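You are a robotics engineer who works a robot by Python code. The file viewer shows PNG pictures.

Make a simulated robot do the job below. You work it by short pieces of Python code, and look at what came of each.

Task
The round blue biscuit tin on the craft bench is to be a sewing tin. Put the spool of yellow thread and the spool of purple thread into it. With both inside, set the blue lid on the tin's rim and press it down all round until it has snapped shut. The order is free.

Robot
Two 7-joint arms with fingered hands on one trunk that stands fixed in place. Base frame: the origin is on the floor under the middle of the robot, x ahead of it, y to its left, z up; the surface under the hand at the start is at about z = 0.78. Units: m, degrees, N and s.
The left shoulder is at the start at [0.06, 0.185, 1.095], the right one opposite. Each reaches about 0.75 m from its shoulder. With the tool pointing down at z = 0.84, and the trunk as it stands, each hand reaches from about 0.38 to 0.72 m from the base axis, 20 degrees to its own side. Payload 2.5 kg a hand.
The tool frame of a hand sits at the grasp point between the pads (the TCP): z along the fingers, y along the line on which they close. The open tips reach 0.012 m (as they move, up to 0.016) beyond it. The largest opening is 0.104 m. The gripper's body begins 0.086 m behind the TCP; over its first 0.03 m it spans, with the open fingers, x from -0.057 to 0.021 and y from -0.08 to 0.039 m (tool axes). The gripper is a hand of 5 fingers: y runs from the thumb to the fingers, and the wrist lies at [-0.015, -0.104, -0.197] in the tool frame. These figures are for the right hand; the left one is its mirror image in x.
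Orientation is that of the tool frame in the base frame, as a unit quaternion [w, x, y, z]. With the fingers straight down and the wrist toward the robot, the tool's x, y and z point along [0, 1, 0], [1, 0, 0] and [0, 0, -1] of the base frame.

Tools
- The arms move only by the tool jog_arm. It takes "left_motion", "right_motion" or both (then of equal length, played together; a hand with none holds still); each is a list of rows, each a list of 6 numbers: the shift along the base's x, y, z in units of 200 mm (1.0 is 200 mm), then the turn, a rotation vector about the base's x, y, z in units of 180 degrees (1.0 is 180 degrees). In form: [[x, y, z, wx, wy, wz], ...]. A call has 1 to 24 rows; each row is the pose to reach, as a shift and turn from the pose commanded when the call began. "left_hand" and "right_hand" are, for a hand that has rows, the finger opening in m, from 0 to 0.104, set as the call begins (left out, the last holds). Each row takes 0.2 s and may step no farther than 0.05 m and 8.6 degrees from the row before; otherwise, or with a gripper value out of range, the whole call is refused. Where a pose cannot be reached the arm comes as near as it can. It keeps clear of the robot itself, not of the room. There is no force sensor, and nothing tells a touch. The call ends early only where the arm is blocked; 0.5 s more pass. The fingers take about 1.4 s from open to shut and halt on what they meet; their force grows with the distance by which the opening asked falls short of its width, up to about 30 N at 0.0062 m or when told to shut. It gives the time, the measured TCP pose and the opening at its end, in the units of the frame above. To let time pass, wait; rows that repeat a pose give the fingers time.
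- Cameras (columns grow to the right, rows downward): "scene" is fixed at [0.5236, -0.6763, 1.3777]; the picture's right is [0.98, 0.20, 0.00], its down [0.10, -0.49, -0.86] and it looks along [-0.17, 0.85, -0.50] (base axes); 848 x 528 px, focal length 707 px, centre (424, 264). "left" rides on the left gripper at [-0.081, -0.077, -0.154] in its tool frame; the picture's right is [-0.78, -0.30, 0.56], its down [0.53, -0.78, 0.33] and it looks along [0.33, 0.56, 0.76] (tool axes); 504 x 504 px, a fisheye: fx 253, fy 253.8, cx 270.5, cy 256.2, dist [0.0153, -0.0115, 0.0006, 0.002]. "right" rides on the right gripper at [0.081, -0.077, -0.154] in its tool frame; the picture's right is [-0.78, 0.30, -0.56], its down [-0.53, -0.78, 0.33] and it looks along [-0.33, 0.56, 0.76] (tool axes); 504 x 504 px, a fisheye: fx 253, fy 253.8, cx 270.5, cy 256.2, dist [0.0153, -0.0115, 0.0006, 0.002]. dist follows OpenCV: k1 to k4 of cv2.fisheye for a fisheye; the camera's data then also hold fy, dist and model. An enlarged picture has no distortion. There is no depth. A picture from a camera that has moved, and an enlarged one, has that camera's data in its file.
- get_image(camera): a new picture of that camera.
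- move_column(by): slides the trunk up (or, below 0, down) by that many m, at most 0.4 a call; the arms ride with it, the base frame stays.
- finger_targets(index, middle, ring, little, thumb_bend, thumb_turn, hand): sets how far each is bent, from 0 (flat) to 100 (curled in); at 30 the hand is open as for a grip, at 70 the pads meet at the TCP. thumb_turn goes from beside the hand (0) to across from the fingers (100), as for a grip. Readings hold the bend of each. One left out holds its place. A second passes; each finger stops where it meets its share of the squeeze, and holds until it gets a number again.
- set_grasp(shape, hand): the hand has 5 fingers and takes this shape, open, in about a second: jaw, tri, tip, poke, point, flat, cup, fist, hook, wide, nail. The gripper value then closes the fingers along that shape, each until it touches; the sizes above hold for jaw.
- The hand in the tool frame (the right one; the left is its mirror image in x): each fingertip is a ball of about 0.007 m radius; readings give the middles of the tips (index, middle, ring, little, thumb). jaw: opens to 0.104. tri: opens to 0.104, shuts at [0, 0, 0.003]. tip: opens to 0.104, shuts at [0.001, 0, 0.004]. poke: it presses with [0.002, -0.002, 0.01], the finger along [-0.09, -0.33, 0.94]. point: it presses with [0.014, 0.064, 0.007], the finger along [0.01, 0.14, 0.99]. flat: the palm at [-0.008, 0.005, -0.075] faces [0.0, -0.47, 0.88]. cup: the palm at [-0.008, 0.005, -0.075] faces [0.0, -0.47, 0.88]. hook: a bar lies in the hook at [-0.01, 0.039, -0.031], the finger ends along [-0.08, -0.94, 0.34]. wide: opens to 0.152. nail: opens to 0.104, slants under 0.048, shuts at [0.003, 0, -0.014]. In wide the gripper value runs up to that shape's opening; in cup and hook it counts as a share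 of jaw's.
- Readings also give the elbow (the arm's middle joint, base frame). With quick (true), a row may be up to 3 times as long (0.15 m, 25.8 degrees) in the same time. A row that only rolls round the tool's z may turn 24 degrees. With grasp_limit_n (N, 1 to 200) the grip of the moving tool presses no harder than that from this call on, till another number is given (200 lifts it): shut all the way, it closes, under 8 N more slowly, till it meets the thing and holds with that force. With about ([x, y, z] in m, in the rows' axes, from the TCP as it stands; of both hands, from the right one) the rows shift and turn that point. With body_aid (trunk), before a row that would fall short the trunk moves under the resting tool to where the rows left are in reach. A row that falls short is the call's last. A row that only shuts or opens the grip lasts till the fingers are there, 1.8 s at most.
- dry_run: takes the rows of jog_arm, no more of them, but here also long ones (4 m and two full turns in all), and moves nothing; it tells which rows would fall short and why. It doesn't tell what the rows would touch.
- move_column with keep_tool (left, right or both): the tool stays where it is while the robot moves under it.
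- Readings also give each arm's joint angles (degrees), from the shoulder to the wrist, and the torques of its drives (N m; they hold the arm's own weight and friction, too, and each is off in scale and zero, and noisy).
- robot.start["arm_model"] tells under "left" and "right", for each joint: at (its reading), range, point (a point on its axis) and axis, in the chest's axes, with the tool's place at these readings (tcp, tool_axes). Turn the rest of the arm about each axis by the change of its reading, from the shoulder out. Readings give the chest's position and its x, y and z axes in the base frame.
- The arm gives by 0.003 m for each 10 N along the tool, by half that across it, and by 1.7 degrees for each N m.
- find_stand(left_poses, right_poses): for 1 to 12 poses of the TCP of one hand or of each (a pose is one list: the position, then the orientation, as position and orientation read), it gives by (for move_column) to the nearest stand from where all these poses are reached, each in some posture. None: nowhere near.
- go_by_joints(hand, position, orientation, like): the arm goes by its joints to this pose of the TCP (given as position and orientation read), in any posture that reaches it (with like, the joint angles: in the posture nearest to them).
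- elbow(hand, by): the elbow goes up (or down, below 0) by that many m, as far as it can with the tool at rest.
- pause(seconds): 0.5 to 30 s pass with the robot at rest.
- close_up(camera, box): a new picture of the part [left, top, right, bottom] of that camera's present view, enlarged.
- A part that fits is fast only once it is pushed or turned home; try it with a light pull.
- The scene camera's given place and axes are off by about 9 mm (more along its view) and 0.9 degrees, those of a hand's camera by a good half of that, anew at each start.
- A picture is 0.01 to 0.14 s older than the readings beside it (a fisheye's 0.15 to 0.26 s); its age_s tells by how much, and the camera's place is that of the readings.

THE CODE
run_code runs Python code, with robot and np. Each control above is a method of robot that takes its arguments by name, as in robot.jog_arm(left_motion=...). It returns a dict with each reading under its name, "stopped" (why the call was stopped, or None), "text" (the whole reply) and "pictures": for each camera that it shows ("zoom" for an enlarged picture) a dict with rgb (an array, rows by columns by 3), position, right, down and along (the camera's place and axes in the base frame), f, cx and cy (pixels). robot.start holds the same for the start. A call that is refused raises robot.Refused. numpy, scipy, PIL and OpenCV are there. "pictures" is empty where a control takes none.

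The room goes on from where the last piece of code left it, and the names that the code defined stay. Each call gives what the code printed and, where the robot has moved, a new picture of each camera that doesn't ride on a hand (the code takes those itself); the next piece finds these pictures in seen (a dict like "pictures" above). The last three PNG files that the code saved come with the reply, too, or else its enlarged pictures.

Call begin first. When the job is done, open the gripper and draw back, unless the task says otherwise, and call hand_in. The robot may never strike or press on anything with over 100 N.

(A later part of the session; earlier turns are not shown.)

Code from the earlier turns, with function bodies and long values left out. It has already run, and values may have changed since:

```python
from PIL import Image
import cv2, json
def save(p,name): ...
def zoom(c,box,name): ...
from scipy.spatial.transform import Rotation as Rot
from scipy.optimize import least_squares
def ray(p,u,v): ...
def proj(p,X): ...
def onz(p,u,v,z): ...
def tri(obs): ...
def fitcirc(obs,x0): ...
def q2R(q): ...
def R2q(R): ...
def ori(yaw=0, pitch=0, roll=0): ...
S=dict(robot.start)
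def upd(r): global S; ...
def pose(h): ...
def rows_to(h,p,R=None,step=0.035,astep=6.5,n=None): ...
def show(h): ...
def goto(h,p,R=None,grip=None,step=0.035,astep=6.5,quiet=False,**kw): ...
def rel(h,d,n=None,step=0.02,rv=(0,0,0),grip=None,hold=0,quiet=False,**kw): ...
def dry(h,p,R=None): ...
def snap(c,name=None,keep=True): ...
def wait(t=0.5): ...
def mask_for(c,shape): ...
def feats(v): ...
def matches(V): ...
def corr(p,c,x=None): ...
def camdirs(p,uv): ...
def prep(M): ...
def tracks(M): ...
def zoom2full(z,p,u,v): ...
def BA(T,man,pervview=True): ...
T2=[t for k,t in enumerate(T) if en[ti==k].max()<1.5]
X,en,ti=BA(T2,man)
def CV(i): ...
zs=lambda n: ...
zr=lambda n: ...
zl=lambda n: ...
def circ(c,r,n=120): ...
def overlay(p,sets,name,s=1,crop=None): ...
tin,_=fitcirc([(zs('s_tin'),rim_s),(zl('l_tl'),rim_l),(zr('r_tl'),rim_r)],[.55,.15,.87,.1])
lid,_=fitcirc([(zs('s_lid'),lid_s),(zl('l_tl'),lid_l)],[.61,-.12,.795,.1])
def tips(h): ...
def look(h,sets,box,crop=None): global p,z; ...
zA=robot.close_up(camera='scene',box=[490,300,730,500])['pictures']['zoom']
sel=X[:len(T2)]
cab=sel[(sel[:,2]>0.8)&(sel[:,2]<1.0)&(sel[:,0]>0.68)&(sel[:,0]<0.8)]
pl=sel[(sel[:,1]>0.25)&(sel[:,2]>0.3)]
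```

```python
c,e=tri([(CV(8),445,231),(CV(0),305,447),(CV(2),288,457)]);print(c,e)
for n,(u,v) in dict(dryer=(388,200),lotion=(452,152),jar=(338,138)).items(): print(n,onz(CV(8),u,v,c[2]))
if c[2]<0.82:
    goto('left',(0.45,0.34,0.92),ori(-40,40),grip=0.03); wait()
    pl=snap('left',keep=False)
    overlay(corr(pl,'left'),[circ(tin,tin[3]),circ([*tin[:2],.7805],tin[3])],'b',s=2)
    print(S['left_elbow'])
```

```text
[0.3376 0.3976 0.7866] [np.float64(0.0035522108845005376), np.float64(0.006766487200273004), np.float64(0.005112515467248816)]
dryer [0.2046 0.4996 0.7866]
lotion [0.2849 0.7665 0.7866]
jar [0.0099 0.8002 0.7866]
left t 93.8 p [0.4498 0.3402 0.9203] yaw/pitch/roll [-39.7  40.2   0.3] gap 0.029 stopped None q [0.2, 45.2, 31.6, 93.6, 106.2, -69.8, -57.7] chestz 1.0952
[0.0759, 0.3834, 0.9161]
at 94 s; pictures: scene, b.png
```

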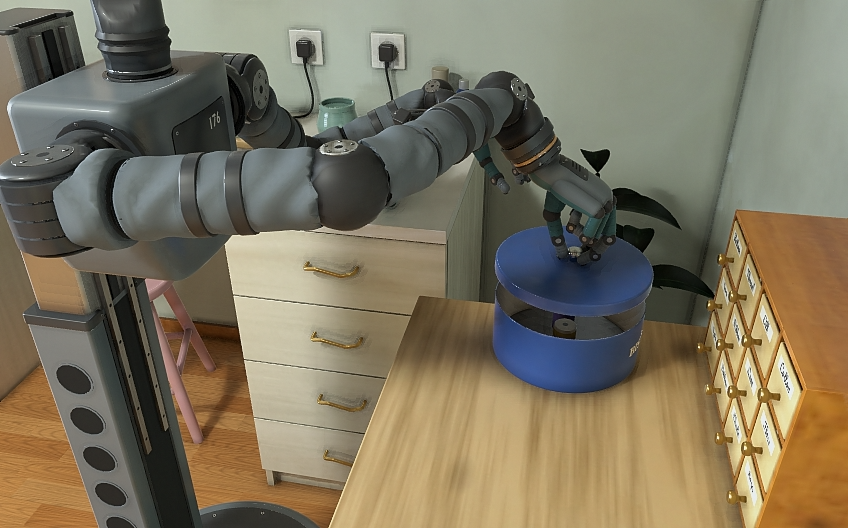

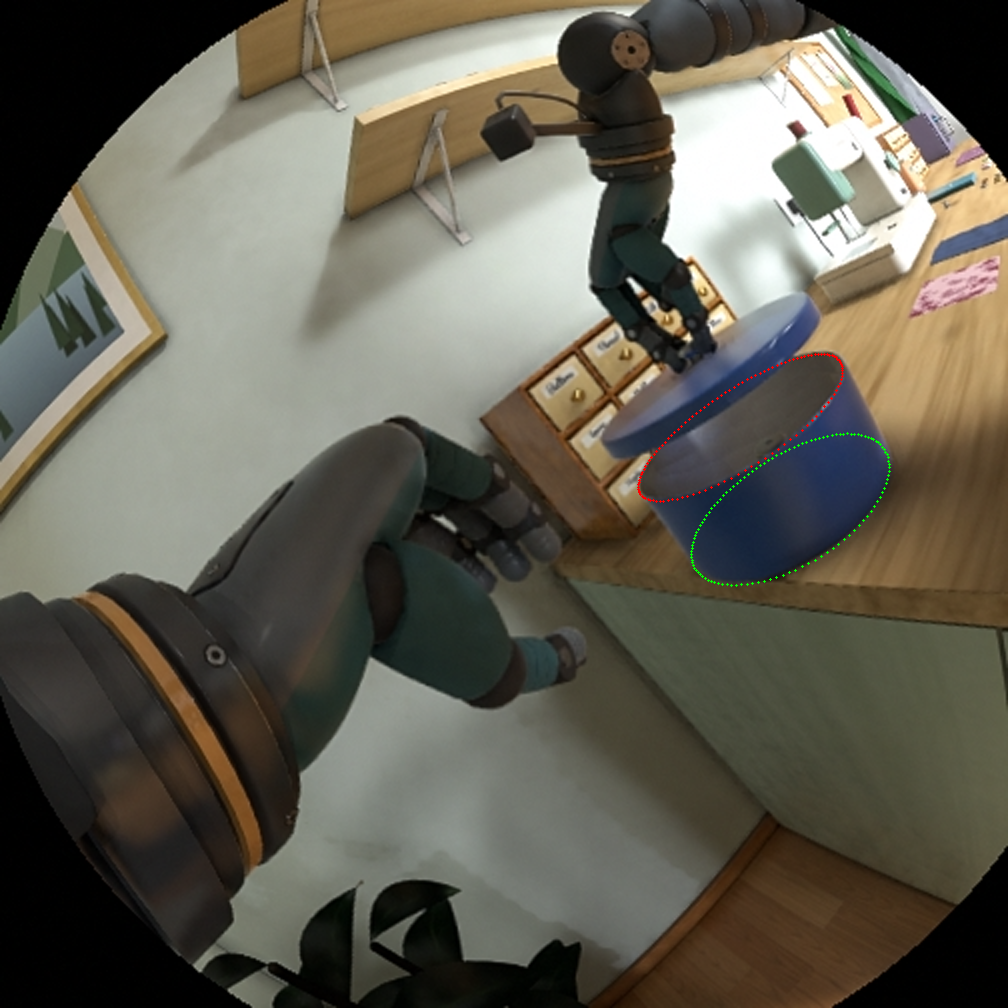

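```python
from scipy.spatial import ConvexHull
from scipy.ndimage import map_coordinates,gaussian_filter
def lid_pts(x,R,H,n=180,e=0.003):
    a=np.linspace(0,2*np.pi,n,endpoint=False)
    prof=[(R,0)]+[(R-e+e*np.cos(t),H-e+e*np.sin(t)) for t in np.radians([0,22,45,68,90])]
    L=np.concatenate([np.c_[r*np.cos(a),r*np.sin(a),np.full(n,h)] for r,h in prof])
    return Rot.from_rotvec([x[3],x[4],0]).apply(L)+x[:3]
def blue(p):
    im=gaussian_filter(p['rgb'].astype(float),(0.6,0.6,0))
    return (im[...,2]-0.6*im[...,0]-0.4*im[...,1])
def edges(p,X3,rng,thr=12,B=None):
    uv=proj(p,X3);h=ConvexHull(uv).vertices
    B=blue(p) if B is None else B;H_,W_=B.shape;out=[]
    c=uv[h].mean(0)
    for k in range(len(h)):
        t=uv[h[(k+1)%len(h)]]-uv[h[k-1]];n=np.array([t[1],-t[0]]);n/=np.linalg.norm(n)
        if n@(uv[h[k]]-c)<0:n=-n
        s=np.arange(-rng-3,rng+3.01,0.25);q=uv[h[k]]+s[:,None]*n
        if q.min()<1 or q[:,0].max()>W_-2 or q[:,1].max()>H_-2: continue
        b=map_coordinates(B,[q[:,1],q[:,0]],order=1)
        g=b[:-8]-b[8:];j=int(np.argmax(g[8:-8]))+8
        if g[j]>thr and b[min(j+16,len(b)-1)]<14:
            w=np.clip(g[j-4:j+5]-0.5*g[j],0,None);sj=(w*s[j:j+9]).sum()/w.sum()
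            out.append((h[k],uv[h[k]]+sj*n,n))
    return out
def fit_lid(pics,x0,R=0.0995,H=0.015,free=False,rngs=(0.008,0.004,0.002,0.0015),show_=True):
    x=np.r_[x0[:5],R,H];Bs=[blue(p) for p in pics]
    for rg in rngs:
        E=[]
        for p,B in zip(pics,Bs):
            sc=p['f']/np.linalg.norm(x[:3]-p['position'])
            e=edges(p,lid_pts(x,x[5],x[6]),max(2,rg*sc),B=B)
            E.append((np.array([a[0] for a in e]),np.array([a[1] for a in e]),np.array([a[2] for a in e]),sc))
        def res(y,split=False):
            y=y if free else np.r_[y,R,H]
            L=lid_pts(y,y[5],y[6])
            o=[((proj(p,L[i])-q)*n).sum(1)/sc*1000 for p,(i,q,n,sc) in zip(pics,E) if len(i)]
            return o if split else np.concatenate(o)
        r=least_squares(res,x if free else x[:5],loss='cauchy',f_scale=0.5,x_scale=0.001)
        x=r.x if free else np.r_[r.x,R,H]
    o=res(r.x,True)
    print('lid bottom centre',x[:3],'tilt deg (about x,y)',np.degrees(x[3:5]),'R,H',x[5:],'n',[len(a) for a in o],'med mm',[round(float(np.median(abs(a))),2) for a in o])
    if show_:
        for p,e,nm in zip(pics,E,'abc'):
            im=np.ascontiguousarray(p['rgb']).copy();s=2 if im.shape[1]<600 else 1
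            im=cv2.resize(im,None,fx=s,fy=s,interpolation=cv2.INTER_CUBIC)
            uv=proj(p,lid_pts(x,x[5],x[6]));uv=uv[ConvexHull(uv).vertices]
            for u,v in uv[::2]: cv2.circle(im,(int(round((u+.5)*s-.5)),int(round((v+.5)*s-.5))),1,(255,0,0),-1)
            for u,v in e[1][::2]: cv2.circle(im,(int(round((u+.5)*s-.5)),int(round((v+.5)*s-.5))),1,(0,255,0),-1)
            Image.fromarray(im).save(nm+'.png')
    return x
SB=[480,215,670,400];LB=[295,140,455,300]
def views(right=True):
    o=[corr(robot.close_up(camera='scene',box=SB)['pictures']['zoom'],'scene'),corr(robot.close_up(camera='left',box=LB)['pictures']['zoom'],'left')]
    if right:o.append(corr(snap('right',keep=False),'right'))
    return o
pics=views();show('right')
xl=fit_lid(pics,np.array([0.549,0.108,0.899,-0.03,0.03]),free=True)
```

```text
right t 94.3 p [0.5491 0.1067 0.9335] yaw/pitch/roll [ 0.5 -0.3  0.2] gap 0.0066 stopped None q [94.0, -5.2, -87.3, 62.2, -121.8, 79.4, -110.7] chestz 1.0952
lid bottom centre [0.5499 0.1058 0.9029] tilt deg (about x,y) [0.4288 1.0068] R,H [0.0995 0.015 ] n [155, 96, 151] med mm [0.19, 0.28, 0.46]
at 94 s; pictures: a.png, b.png, c.png
```

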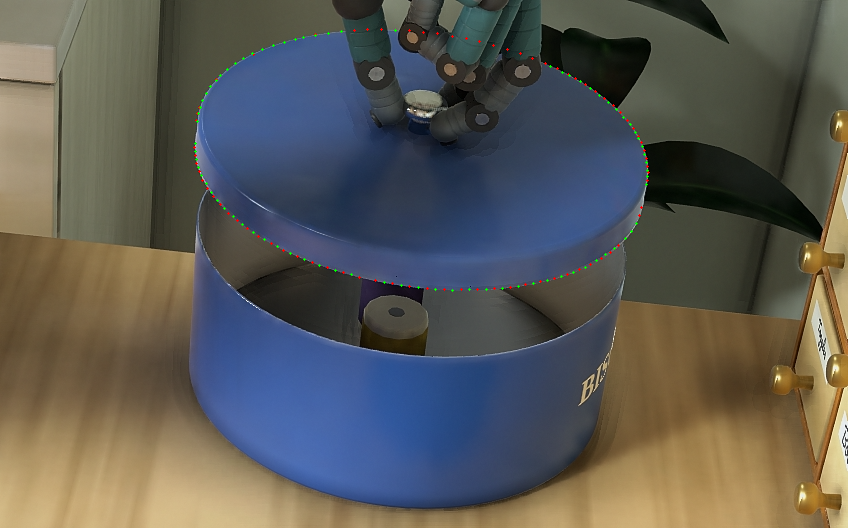

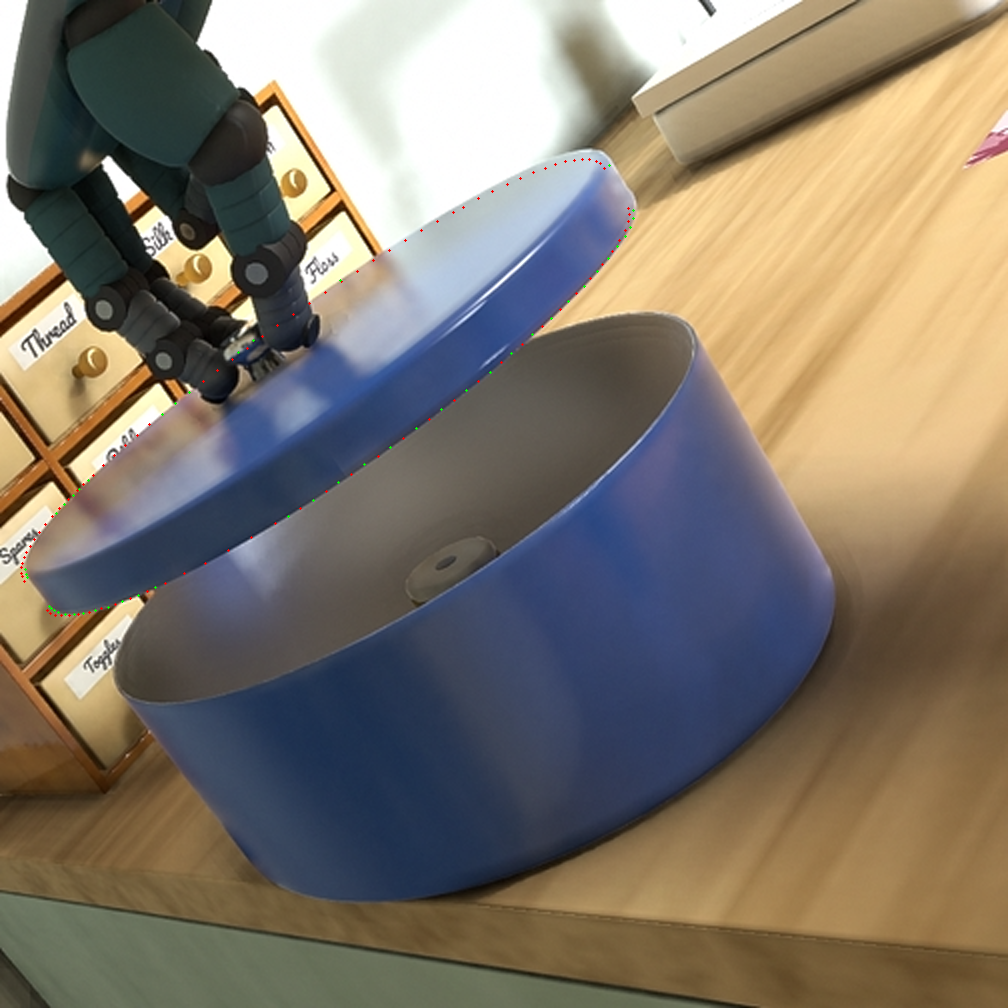

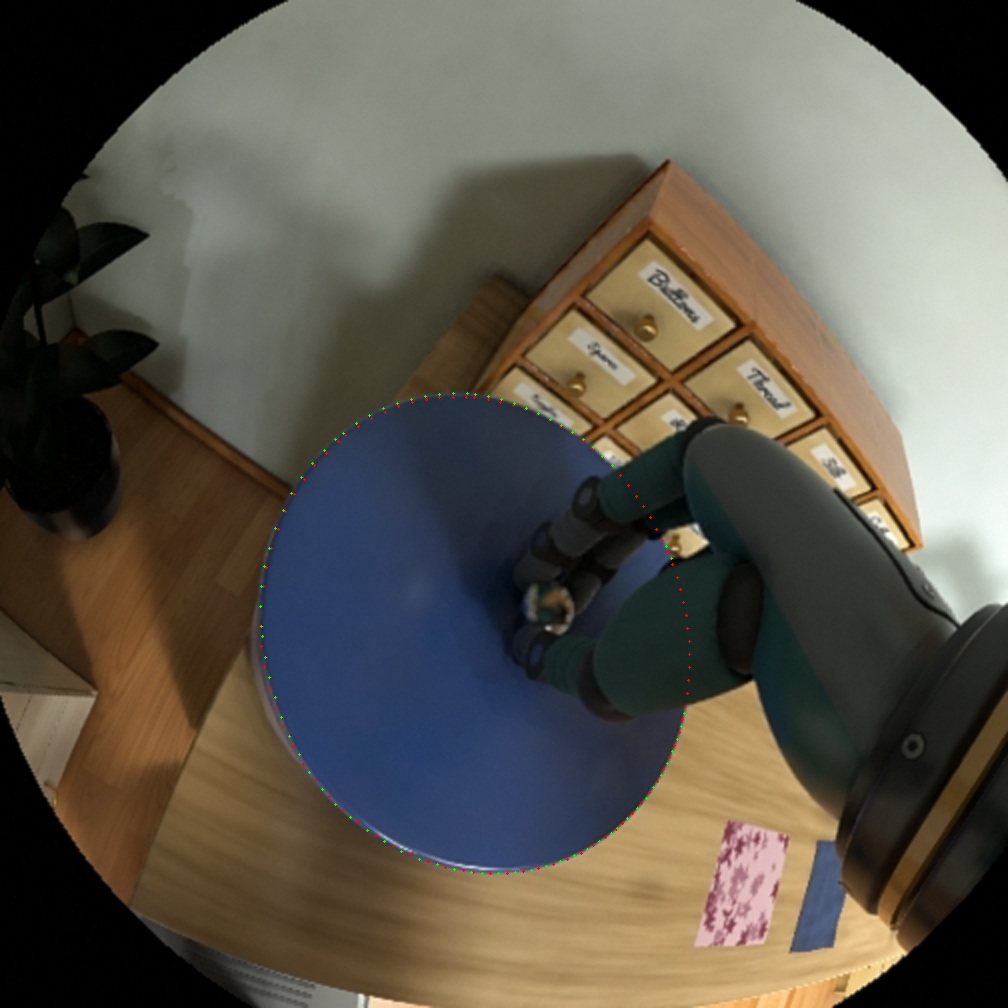

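```python
def tin_pts(c,R,z0,z1,n=180):
    return np.concatenate([circ([c[0],c[1],z0+0.002],R,n),circ([c[0],c[1],z0],R-0.002,n),circ([c[0],c[1],z1],R,n)])
def ring_edges(p,c,R,z,rng,sign,B=None,arc=70,thr=10):
    # near arc of a ring; sign +1: blue on the lower side (rim), -1: blue on the upper side (foot)
    B=blue(p) if B is None else B
    a0=np.arctan2(p['position'][1]-c[1],p['position'][0]-c[0]);out=[]
    for a in a0+np.radians(np.arange(-arc,arc+1,2.)):
        f=lambda a,z: proj(p,[c[0]+R*np.cos(a),c[1]+R*np.sin(a),z])[0]
        q0=f(a,z);t=f(a+.01,z)-f(a-.01,z);n=np.array([t[1],-t[0]]);n/=np.linalg.norm(n)
        if n@(f(a,z+.001)-q0)*sign<0:n=-n
        s=np.arange(-rng-3,rng+3.01,0.25);q=q0+s[:,None]*n
        b=map_coordinates(B,[q[:,1],q[:,0]],order=1);g=b[:-8]-b[8:];j=int(np.argmax(g[8:-8]))+8
        if g[j]>thr:
            w=np.clip(g[j-4:j+5]-0.5*g[j],0,None);out.append((a,q0+(w*s[j:j+9]).sum()/w.sum()*n,n))
    return out
def side_edges(p,c,R,zs,rng,B=None):
    B=blue(p) if B is None else B
    d=p['position'][:2]-c[:2];a0=np.arctan2(d[1],d[0]);da=np.arccos(R/np.linalg.norm(d));out=[]
    for a in (a0-da,a0+da):
        for z in zs:
            f=lambda r,z: proj(p,[c[0]+r*np.cos(a),c[1]+r*np.sin(a),z])[0]
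            q0=f(R,z);t=f(R,z+.001)-q0;n=np.array([t[1],-t[0]]);n/=np.linalg.norm(n)
            if n@(f(R+.001,z)-q0)<0:n=-n
            s=np.arange(-rng-3,rng+3.01,0.25);q=q0+s[:,None]*n
            b=map_coordinates(B,[q[:,1],q[:,0]],order=1);g=b[:-8]-b[8:];j=int(np.argmax(g[8:-8]))+8
            if g[j]>10:
                w=np.clip(g[j-4:j+5]-0.5*g[j],0,None);out.append((a,z,q0+(w*s[j:j+9]).sum()/w.sum()*n,n))
    return out
def fit_tin(p,x0,rim=True,zr=0.8645,zs=np.arange(0.79,0.85,0.003),freeR=True):
    B=blue(p);sc=p['f']/np.linalg.norm(np.r_[x0[:2],.83]-p['position']);x=np.array(x0)
    for rg in (0.004,0.002):
        E=[(a,z,q,n) for a,z,q,n in side_edges(p,x,x[2],zs,rg*sc,B)]
        if rim:E+=[(a,zr,q,n) for a,q,n in ring_edges(p,x,x[2],zr,rg*sc,1,B)]
        else:E+=[(a,0.7812,q,n) for a,q,n in ring_edges(p,x,x[2],0.7812,rg*sc,-1,B)]
        A=np.array([e[0] for e in E]);Zz=np.array([e[1] for e in E]);Q=np.array([e[2] for e in E]);N=np.array([e[3] for e in E])
        def res(y):
            R=y[2] if freeR else x0[2]
            return ((proj(p,np.c_[y[0]+R*np.cos(A),y[1]+R*np.sin(A),Zz])-Q)*N).sum(1)/sc*1000
        r=least_squares(res,x,loss='cauchy',f_scale=0.4,x_scale=0.001);x=r.x
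    print('tin',x,len(E),'med mm',np.median(abs(res(x))).round(2));return x
t0=np.array([tin[0],tin[1],tin[3]])
for p_ in pics[:2]:
    fit_tin(p_,t0);fit_tin(p_,t0,rim=False)
fit_lid([pics[0]],xl,show_=False)
fit_lid([pics[1]],xl,show_=False)
fit_lid([pics[2]],xl,show_=False)
fit_lid([pics[0],pics[2]],xl,show_=False)
fit_lid([pics[0],pics[1]],xl,show_=False)
```

```text
tin [0.5507 0.1076 0.0973] 111 med mm 0.26
tin [0.5509 0.1077 0.0974] 111 med mm 0.08
tin [0.5505 0.1036 0.0982] 106 med mm 0.09
tin [0.5499 0.1041 0.098 ] 111 med mm 0.14
lid bottom centre [0.55   0.1078 0.9017] tilt deg (about x,y) [0.5649 1.1611] R,H [0.0995 0.015 ] n [156] med mm [0.1]
lid bottom centre [0.5476 0.1051 0.9034] tilt deg (about x,y) [-0.0082  1.218 ] R,H [0.0995 0.015 ] n [105] med mm [0.12]
lid bottom centre [0.5501 0.1068 0.9043] tilt deg (about x,y) [0.6756 1.2555] R,H [0.0995 0.015 ] n [152] med mm [0.16]
lid bottom centre [0.5499 0.106  0.9028] tilt deg (about x,y) [0.4331 1.0924] R,H [0.0995 0.015 ] n [156, 151] med mm [0.17, 0.52]
lid bottom centre [0.5497 0.1053 0.9029] tilt deg (about x,y) [0.3174 1.0336] R,H [0.0995 0.015 ] n [156, 99] med mm [0.15, 0.25]
at 94 s; pictures: none, as the robot has not moved
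```

```python
TC=np.array([0.5507,0.1061])
def measure(x0,show_=True,right=False):
    pics=views(right)
    for k in (0,1):
        t=fit_tin(pics[k],t0,rim=False,zs=np.arange(0.79,0.84,0.002))
        pics[k]['position']=pics[k]['position']+np.r_[TC-t[:2],0]
    x=fit_lid(pics,x0,rngs=(0.004,0.002,0.0015),show_=show_)
    print('offset mm',(x[:2]-TC)*1000,'bottom above rim mm',(x[2]-0.8645)*1000)
    return x,pics
rel('right',(0.0008,0.0008,-0.030),step=0.006,rv=(-0.4,-1.1,0),about=[0,0,-0.03]); wait(1.0); show('right')
pp=pose('right')[0]
xl,pics=measure(np.array([TC[0],TC[1],pp[2]-0.0306,0,0]))
```

```text
right t 96.0 p [0.5515 0.1071 0.9037] yaw/pitch/roll [ 0.3  0.8 -0.5] gap 0.0069 stopped None q [91.1, -5.6, -90.3, 62.7, -124.8, 77.1, -108.0] chestz 1.0952
right t 97.0 p [0.5513 0.1069 0.9036] yaw/pitch/roll [ 0.3  0.8 -0.5] gap 0.0069 stopped None q [91.1, -5.6, -90.3, 62.8, -124.8, 77.1, -107.9] chestz 1.0952
tin [0.5509 0.1078 0.0974] 121 med mm 0.11
tin [0.5502 0.1041 0.098 ] 121 med mm 0.14
lid bottom centre [0.5509 0.1052 0.873 ] tilt deg (about x,y) [-1.7256  0.0081] R,H [0.0995 0.015 ] n [150, 159] med mm [0.25, 0.41]
offset mm [ 0.2437 -0.9303] bottom above rim mm 8.545798682180417
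at 97 s; pictures: scene, a.png, b.png
```

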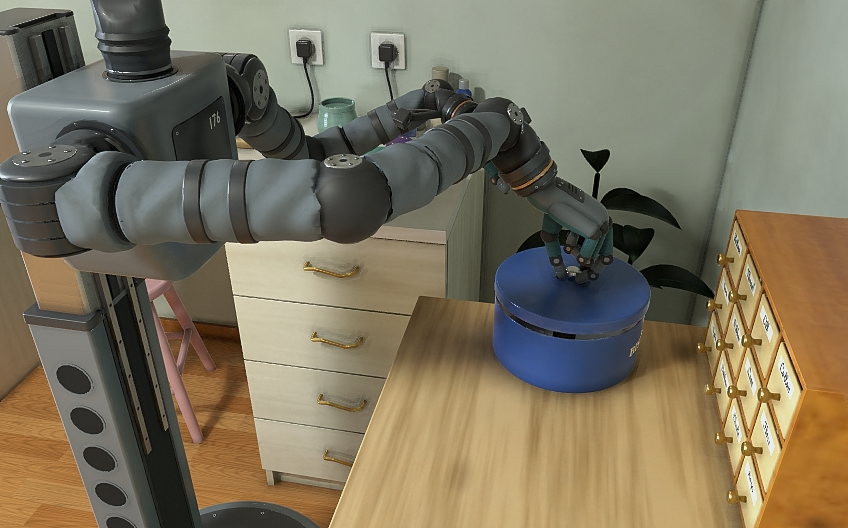

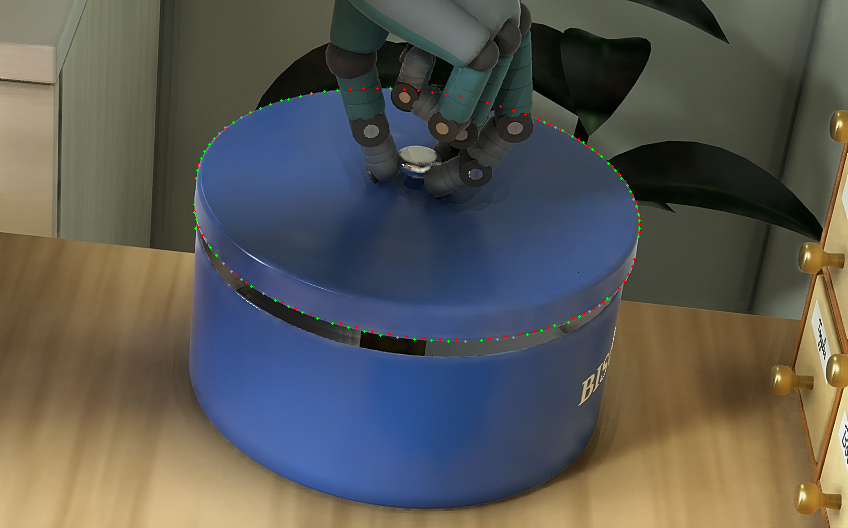

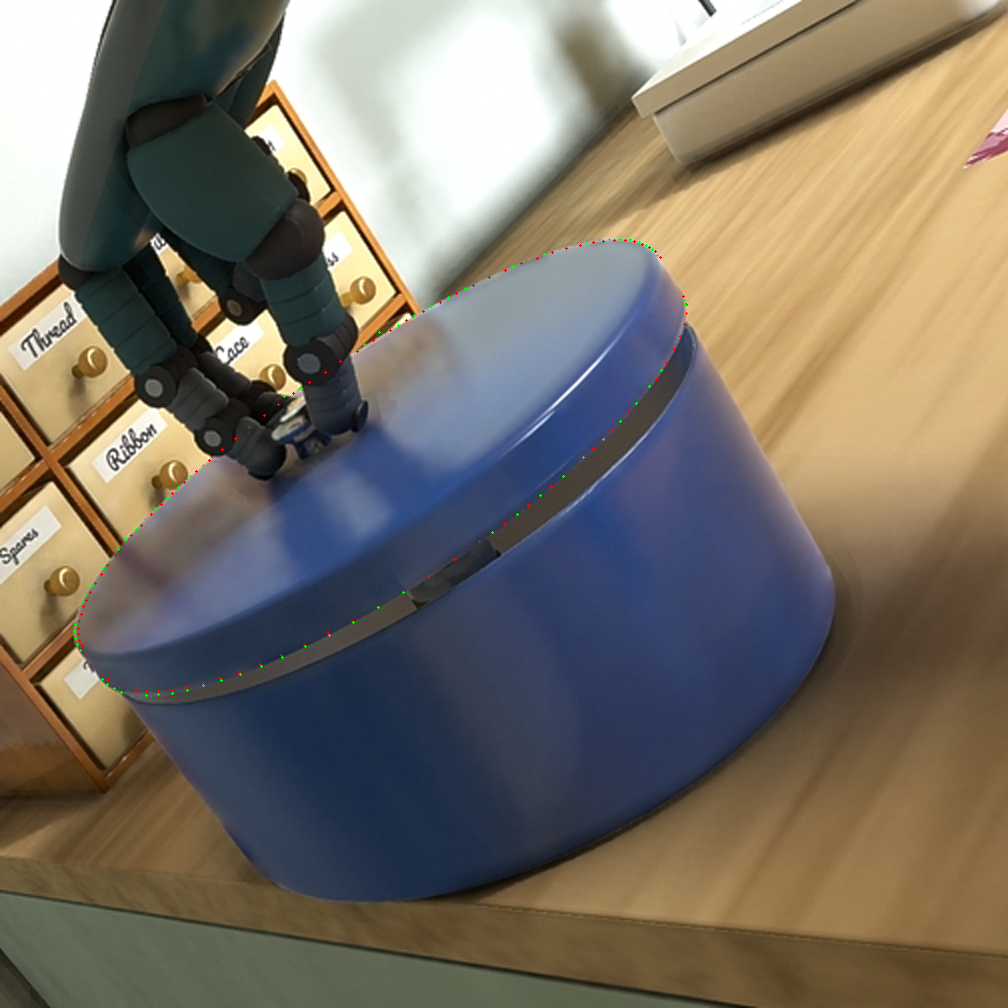

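```python
rel('right',(0,0.0007,-0.004),n=3,rv=(1.2,0,0),about=[0,0,-0.03]); wait(1.0); show('right')
pp=pose('right')[0]
xl,pics=measure(np.array([TC[0],TC[1],pp[2]-0.0306,0,0]))
```

```text
right t 97.8 p [0.5499 0.1076 0.8992] yaw/pitch/roll [0.3 0.9 0.6] gap 0.0069 stopped None q [90.5, -4.9, -90.3, 63.7, -125.3, 76.3, -106.9] chestz 1.0952
right t 98.8 p [0.55   0.1074 0.8992] yaw/pitch/roll [0.3 0.8 0.6] gap 0.007 stopped None q [90.5, -4.9, -90.3, 63.7, -125.3, 76.2, -106.9] chestz 1.0952
tin [0.5509 0.1077 0.0974] 121 med mm 0.12
tin [0.5502 0.1041 0.098 ] 121 med mm 0.13
lid bottom centre [0.5508 0.1066 0.869 ] tilt deg (about x,y) [-0.5714  0.1378] R,H [0.0995 0.015 ] n [144, 152] med mm [0.17, 0.22]
offset mm [0.0694 0.4809] bottom above rim mm 4.5327499708994745
at 99 s; pictures: scene, a.png, b.png
```

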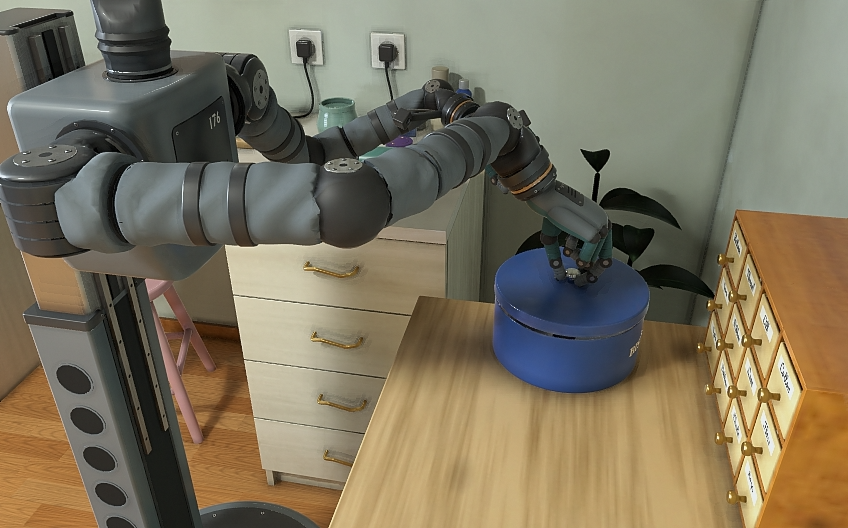

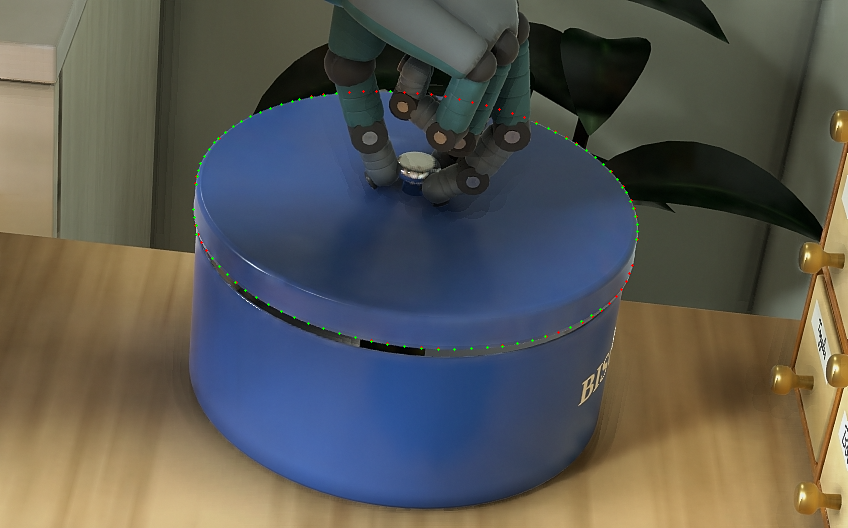

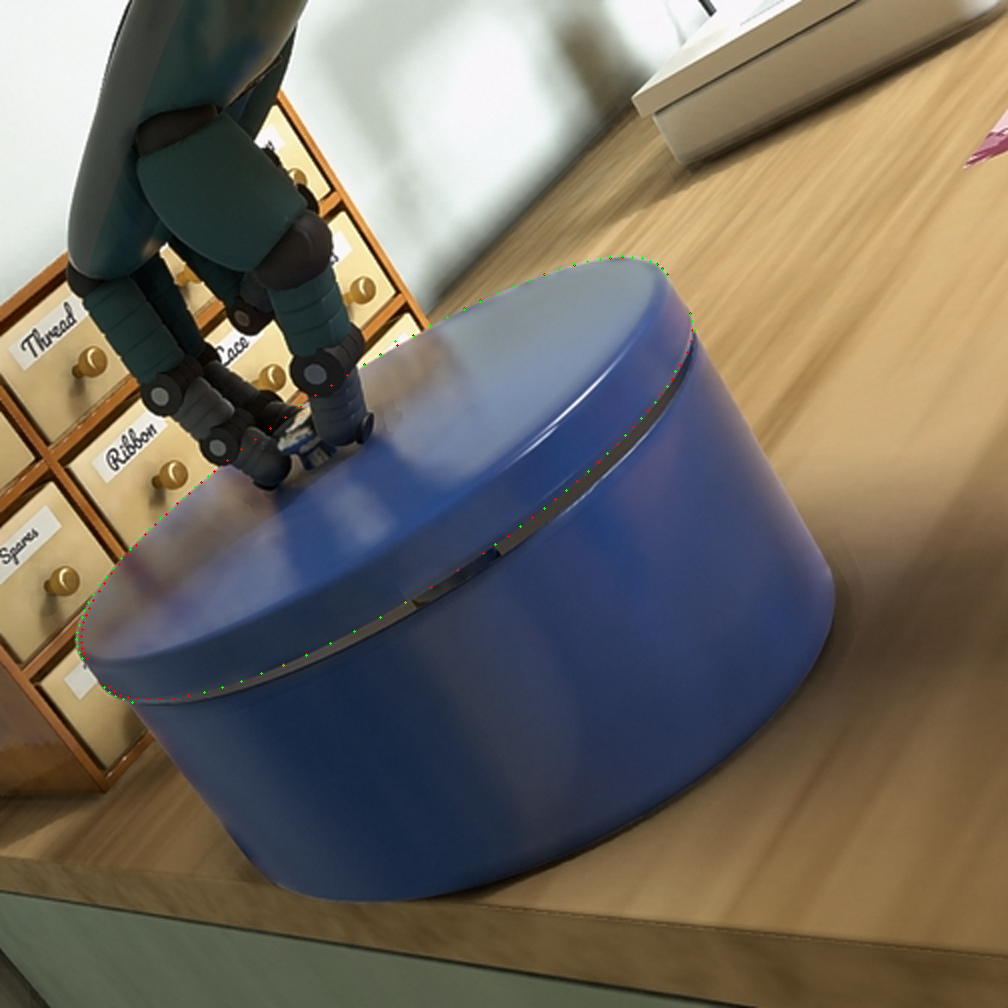

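```python
print(S['right_joint torques'])
rel('right',(0,-0.0002,-0.008),n=6,rv=(0.2,0,0),about=[0,0,-0.03]); wait(1.0); show('right');print(S['right_joint torques'])
pp=pose('right')[0]
xl,pics=measure(np.array([TC[0],TC[1],pp[2]-0.0304,0,0]))
```

```text
[13.18, 0.45, 4.26, 0.2, -0.89, -0.22, 0.14]
right t 100.6 p [0.5503 0.1077 0.892 ] yaw/pitch/roll [0.3 1.1 1.1] gap 0.0073 stopped None q [89.6, -4.4, -91.0, 64.6, -126.2, 75.2, -105.8] chestz 1.0952
right t 101.6 p [0.5504 0.1075 0.892 ] yaw/pitch/roll [0.3 1.1 1.1] gap 0.0073 stopped None q [89.6, -4.3, -91.0, 64.6, -126.2, 75.2, -105.8] chestz 1.0952
[13.36, 0.45, 4.24, 0.09, -0.93, -0.25, 0.14]
tin [0.5509 0.1078 0.0974] 121 med mm 0.1
tin [0.5502 0.1041 0.098 ] 121 med mm 0.14
lid bottom centre [0.5511 0.106  0.8614] tilt deg (about x,y) [-1.4349 -0.09  ] R,H [0.0995 0.015 ] n [91, 98] med mm [0.11, 0.21]
offset mm [ 0.35   -0.0785] bottom above rim mm -3.0947118188451306
at 102 s; pictures: scene, a.png, b.png
```

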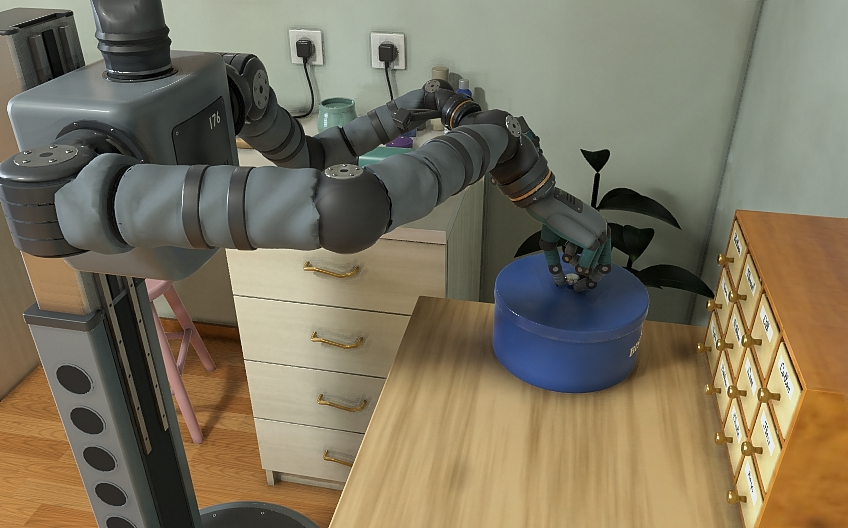

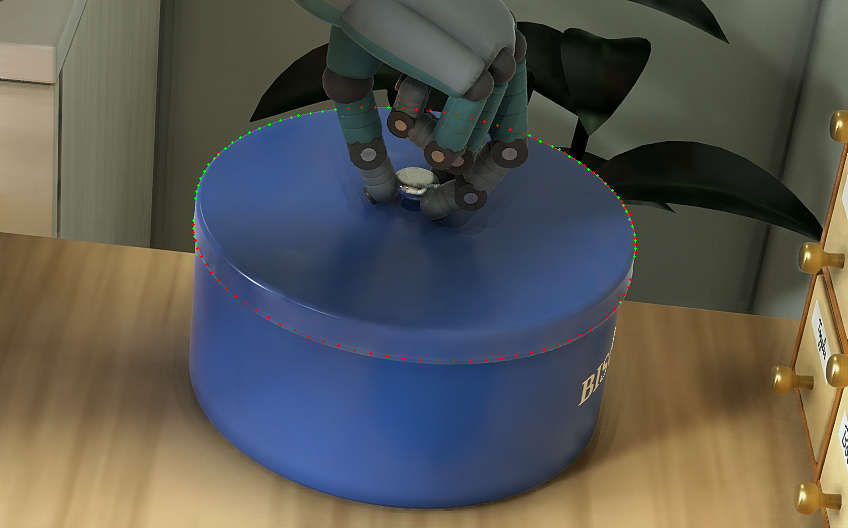

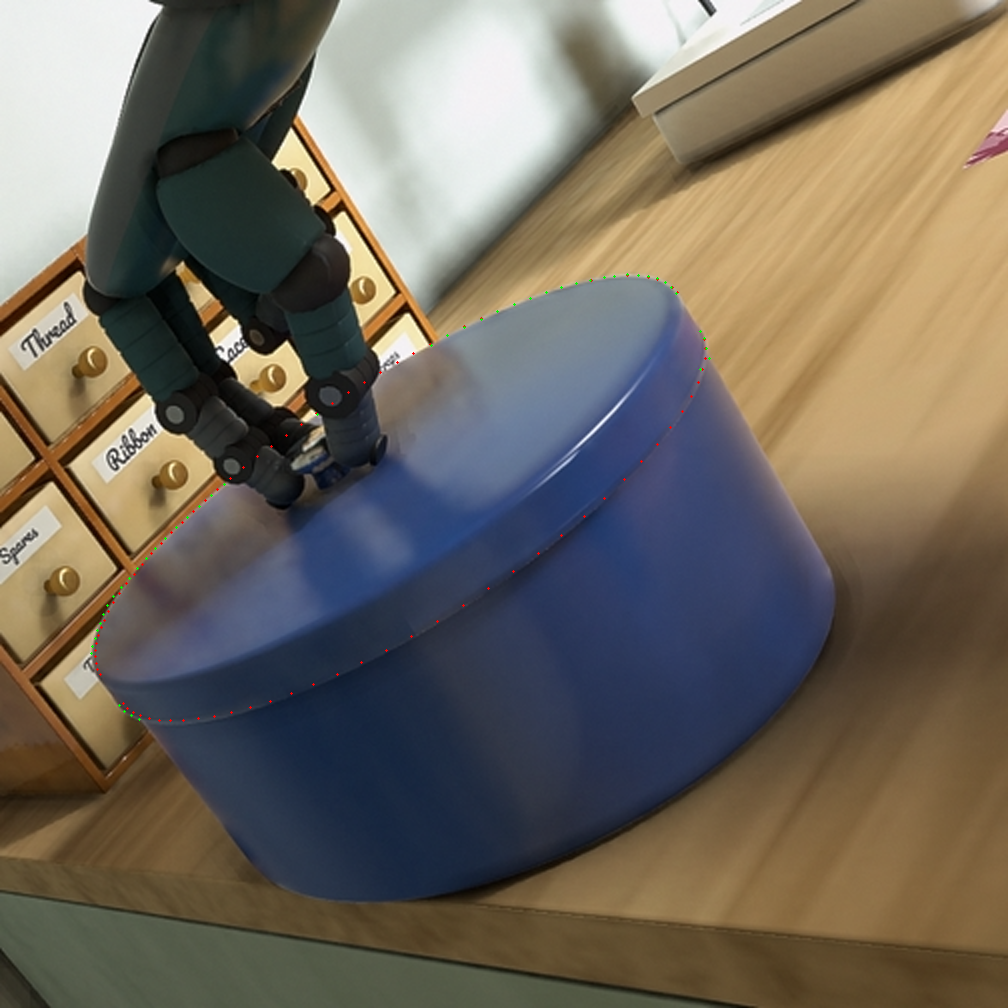

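```python
rel('right',(0,-0.0006,-0.003),n=4); wait(1.0); show('right');print(S['right_joint torques'])
pp=pose('right')[0]
xl,pics=measure(np.array([TC[0],TC[1],pp[2]-0.0304,-0.01,0]))
```

```text
right t 102.7 p [0.5497 0.1061 0.8893] yaw/pitch/roll [0.3 1.1 1.1] gap 0.0075 stopped None q [89.3, -4.0, -91.2, 64.9, -126.4, 75.0, -105.5] chestz 1.0952
right t 103.7 p [0.5496 0.1061 0.8893] yaw/pitch/roll [0.3 1.1 1.1] gap 0.0075 stopped None q [89.3, -4.0, -91.2, 65.0, -126.5, 75.0, -105.5] chestz 1.0952
[13.09, 0.77, 4.18, -0.13, -0.95, -0.1, 0.09]
tin [0.5509 0.1078 0.0974] 121 med mm 0.09
tin [0.5501 0.1042 0.098 ] 121 med mm 0.14
lid bottom centre [0.5507 0.1046 0.859 ] tilt deg (about x,y) [-1.3684 -0.1957] R,H [0.0995 0.015 ] n [95, 99] med mm [0.2, 0.34]
offset mm [-0.0234 -1.4732] bottom above rim mm -5.496812622461156
at 104 s; pictures: scene, a.png, b.png
```

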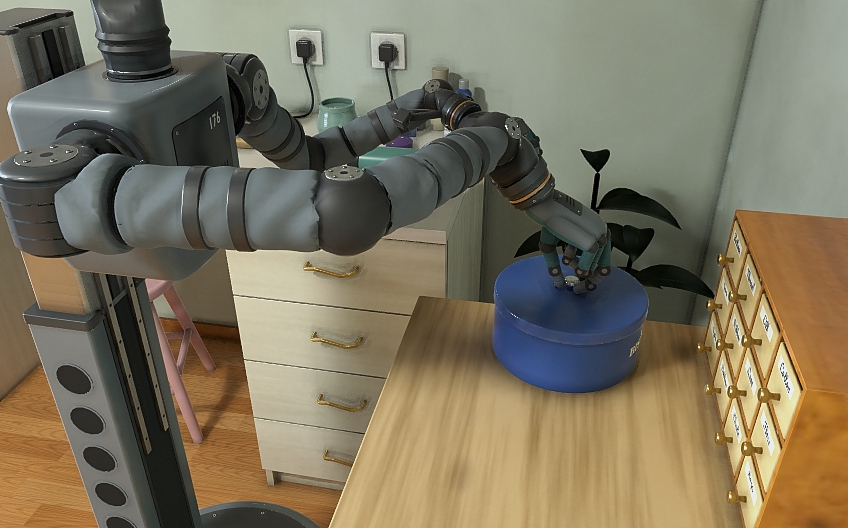

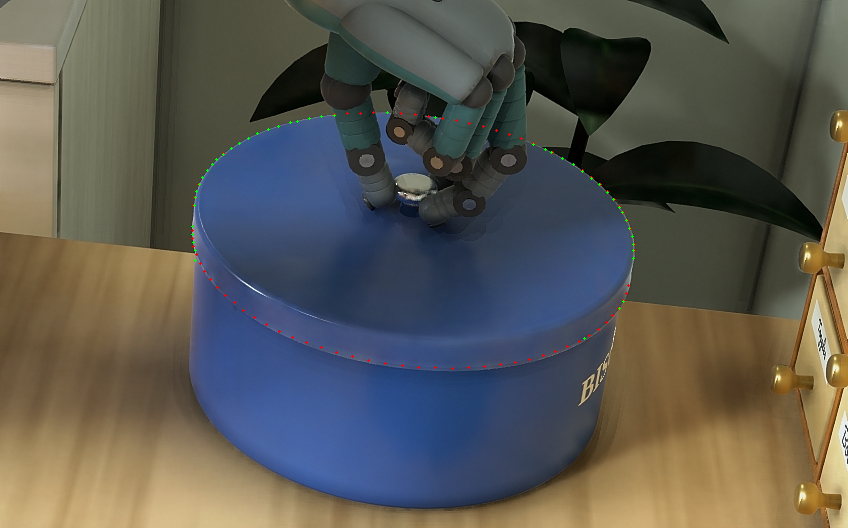

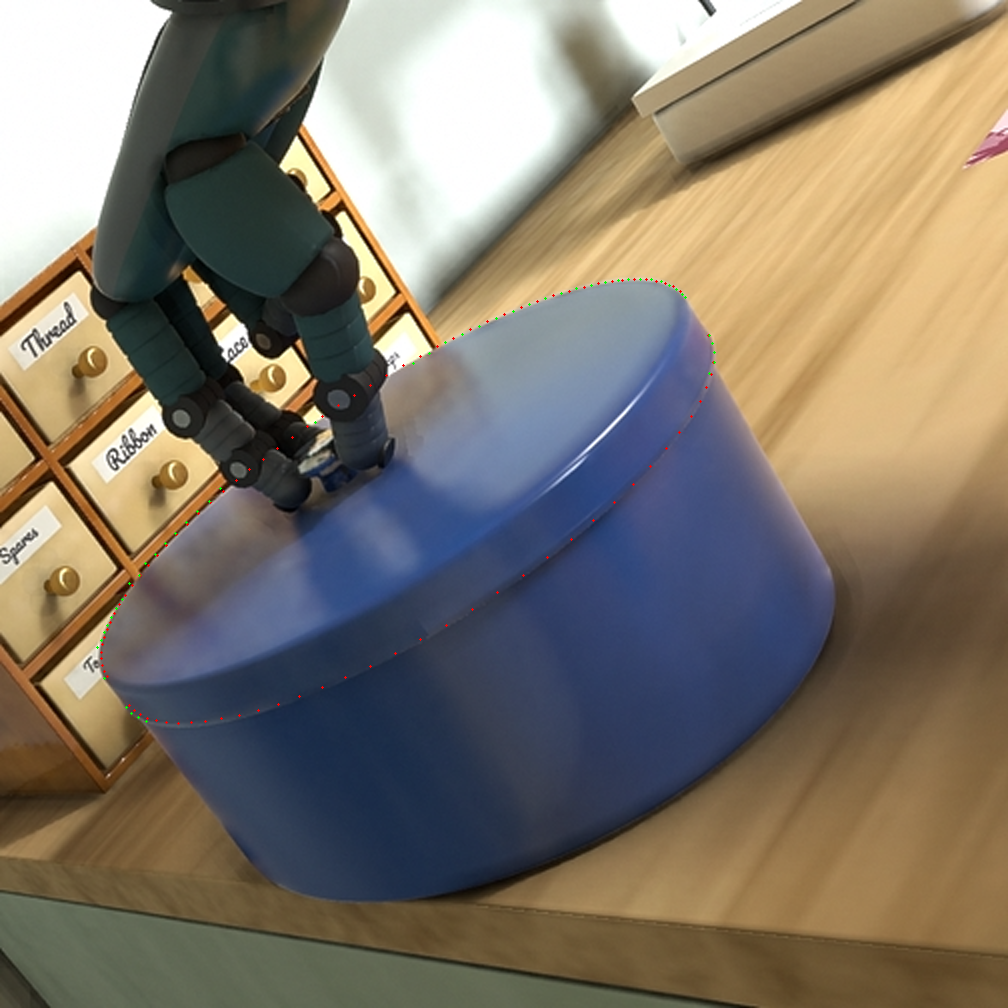

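```python
rel('right',(0,0.0007,-0.004),n=4); wait(1.0); show('right');print(S['right_joint torques'])
pp=pose('right')[0]
xl,pics=measure(np.array([TC[0],TC[1],pp[2]-0.0304,-0.01,0]))
```

```text
right t 104.7 p [0.5504 0.1075 0.8851] yaw/pitch/roll [0.3 1.1 1.1] gap 0.0075 stopped None q [89.0, -4.1, -91.5, 65.0, -126.8, 74.8, -105.2] chestz 1.0952
right t 105.7 p [0.5509 0.1077 0.885 ] yaw/pitch/roll [0.3 1.1 1.1] gap 0.0075 stopped None q [88.9, -4.2, -91.5, 64.7, -126.7, 74.7, -105.3] chestz 1.0952
[13.24, 0.64, 4.28, 0.24, -0.89, -0.19, 0.16]
tin [0.5509 0.1078 0.0974] 121 med mm 0.1
tin [0.55   0.1042 0.098 ] 121 med mm 0.14
lid bottom centre [0.5506 0.1053 0.8551] tilt deg (about x,y) [-1.5746  0.0112] R,H [0.0995 0.015 ] n [95, 100] med mm [0.11, 0.2]
offset mm [-0.0595 -0.8084] bottom above rim mm -9.42769517414166
at 106 s; pictures: scene, a.png, b.png
```

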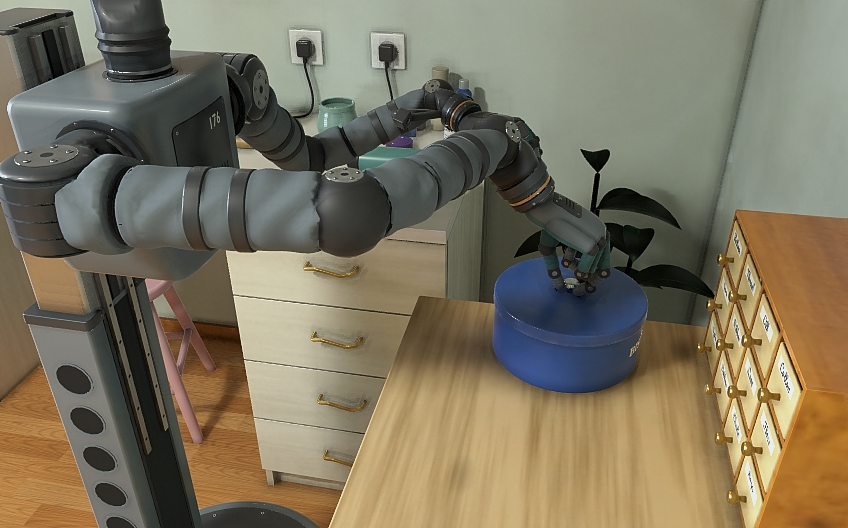

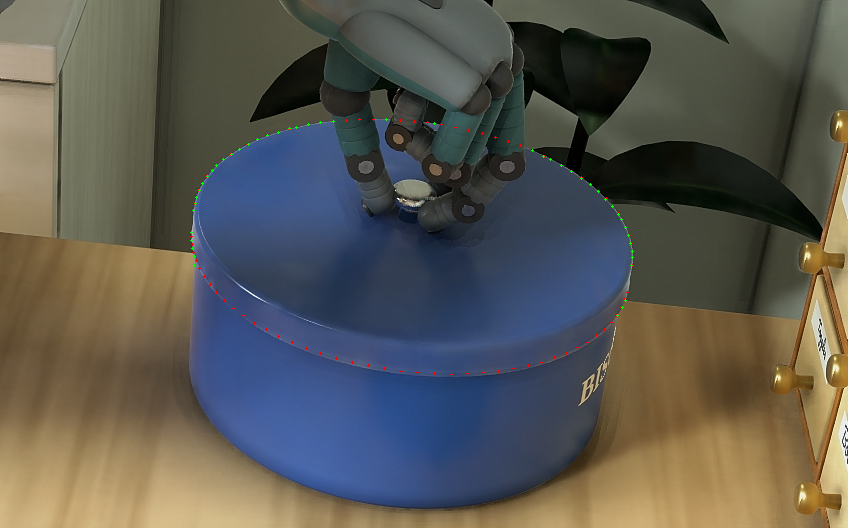

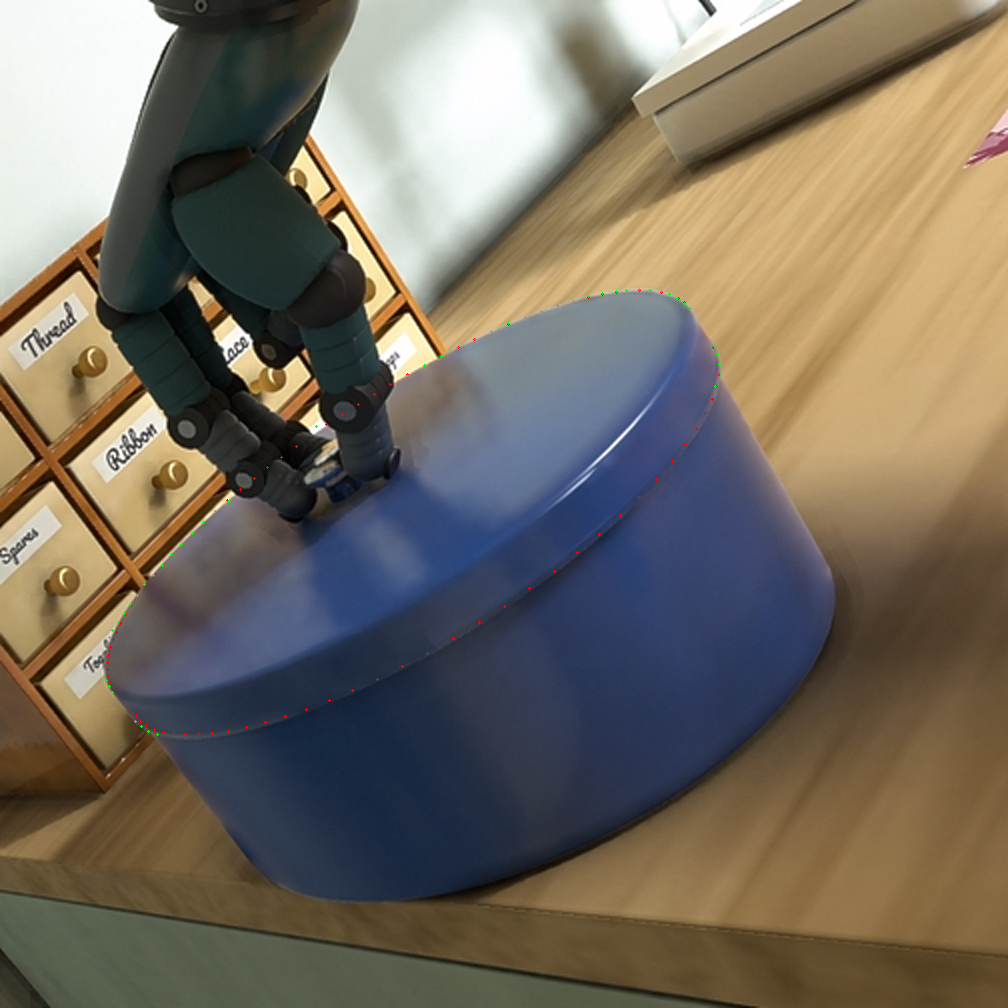

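```python
rel('right',(0,0.0,-0.003),n=4); wait(1.0); show('right');print(S['right_joint torques'])
pp=pose('right')[0]
xl,pics=measure(np.array([TC[0],TC[1],pp[2]-0.030,-0.01,0]))
```

```text
right t 106.9 p [0.5504 0.108  0.8814] yaw/pitch/roll [0.2 1.1 1.1] gap 0.0068 stopped None q [88.6, -4.1, -91.7, 64.8, -127.0, 74.3, -105.0] chestz 1.0952
right t 107.9 p [0.5504 0.108  0.8813] yaw/pitch/roll [0.2 1.1 1.1] gap 0.0066 stopped None q [88.6, -4.1, -91.7, 64.8, -127.0, 74.3, -105.0] chestz 1.0952
[12.42, -0.43, 4.22, 0.81, -0.76, -0.44, 0.14]
tin [0.5509 0.1078 0.0974] 121 med mm 0.11
tin [0.5502 0.1041 0.098 ] 121 med mm 0.14
lid bottom centre [0.5504 0.1054 0.8515] tilt deg (about x,y) [-0.6951 -0.3183] R,H [0.0995 0.015 ] n [101, 99] med mm [0.12, 0.23]
offset mm [-0.2743 -0.7269] bottom above rim mm -12.958510332893415
at 108 s; pictures: scene, a.png, b.png
```

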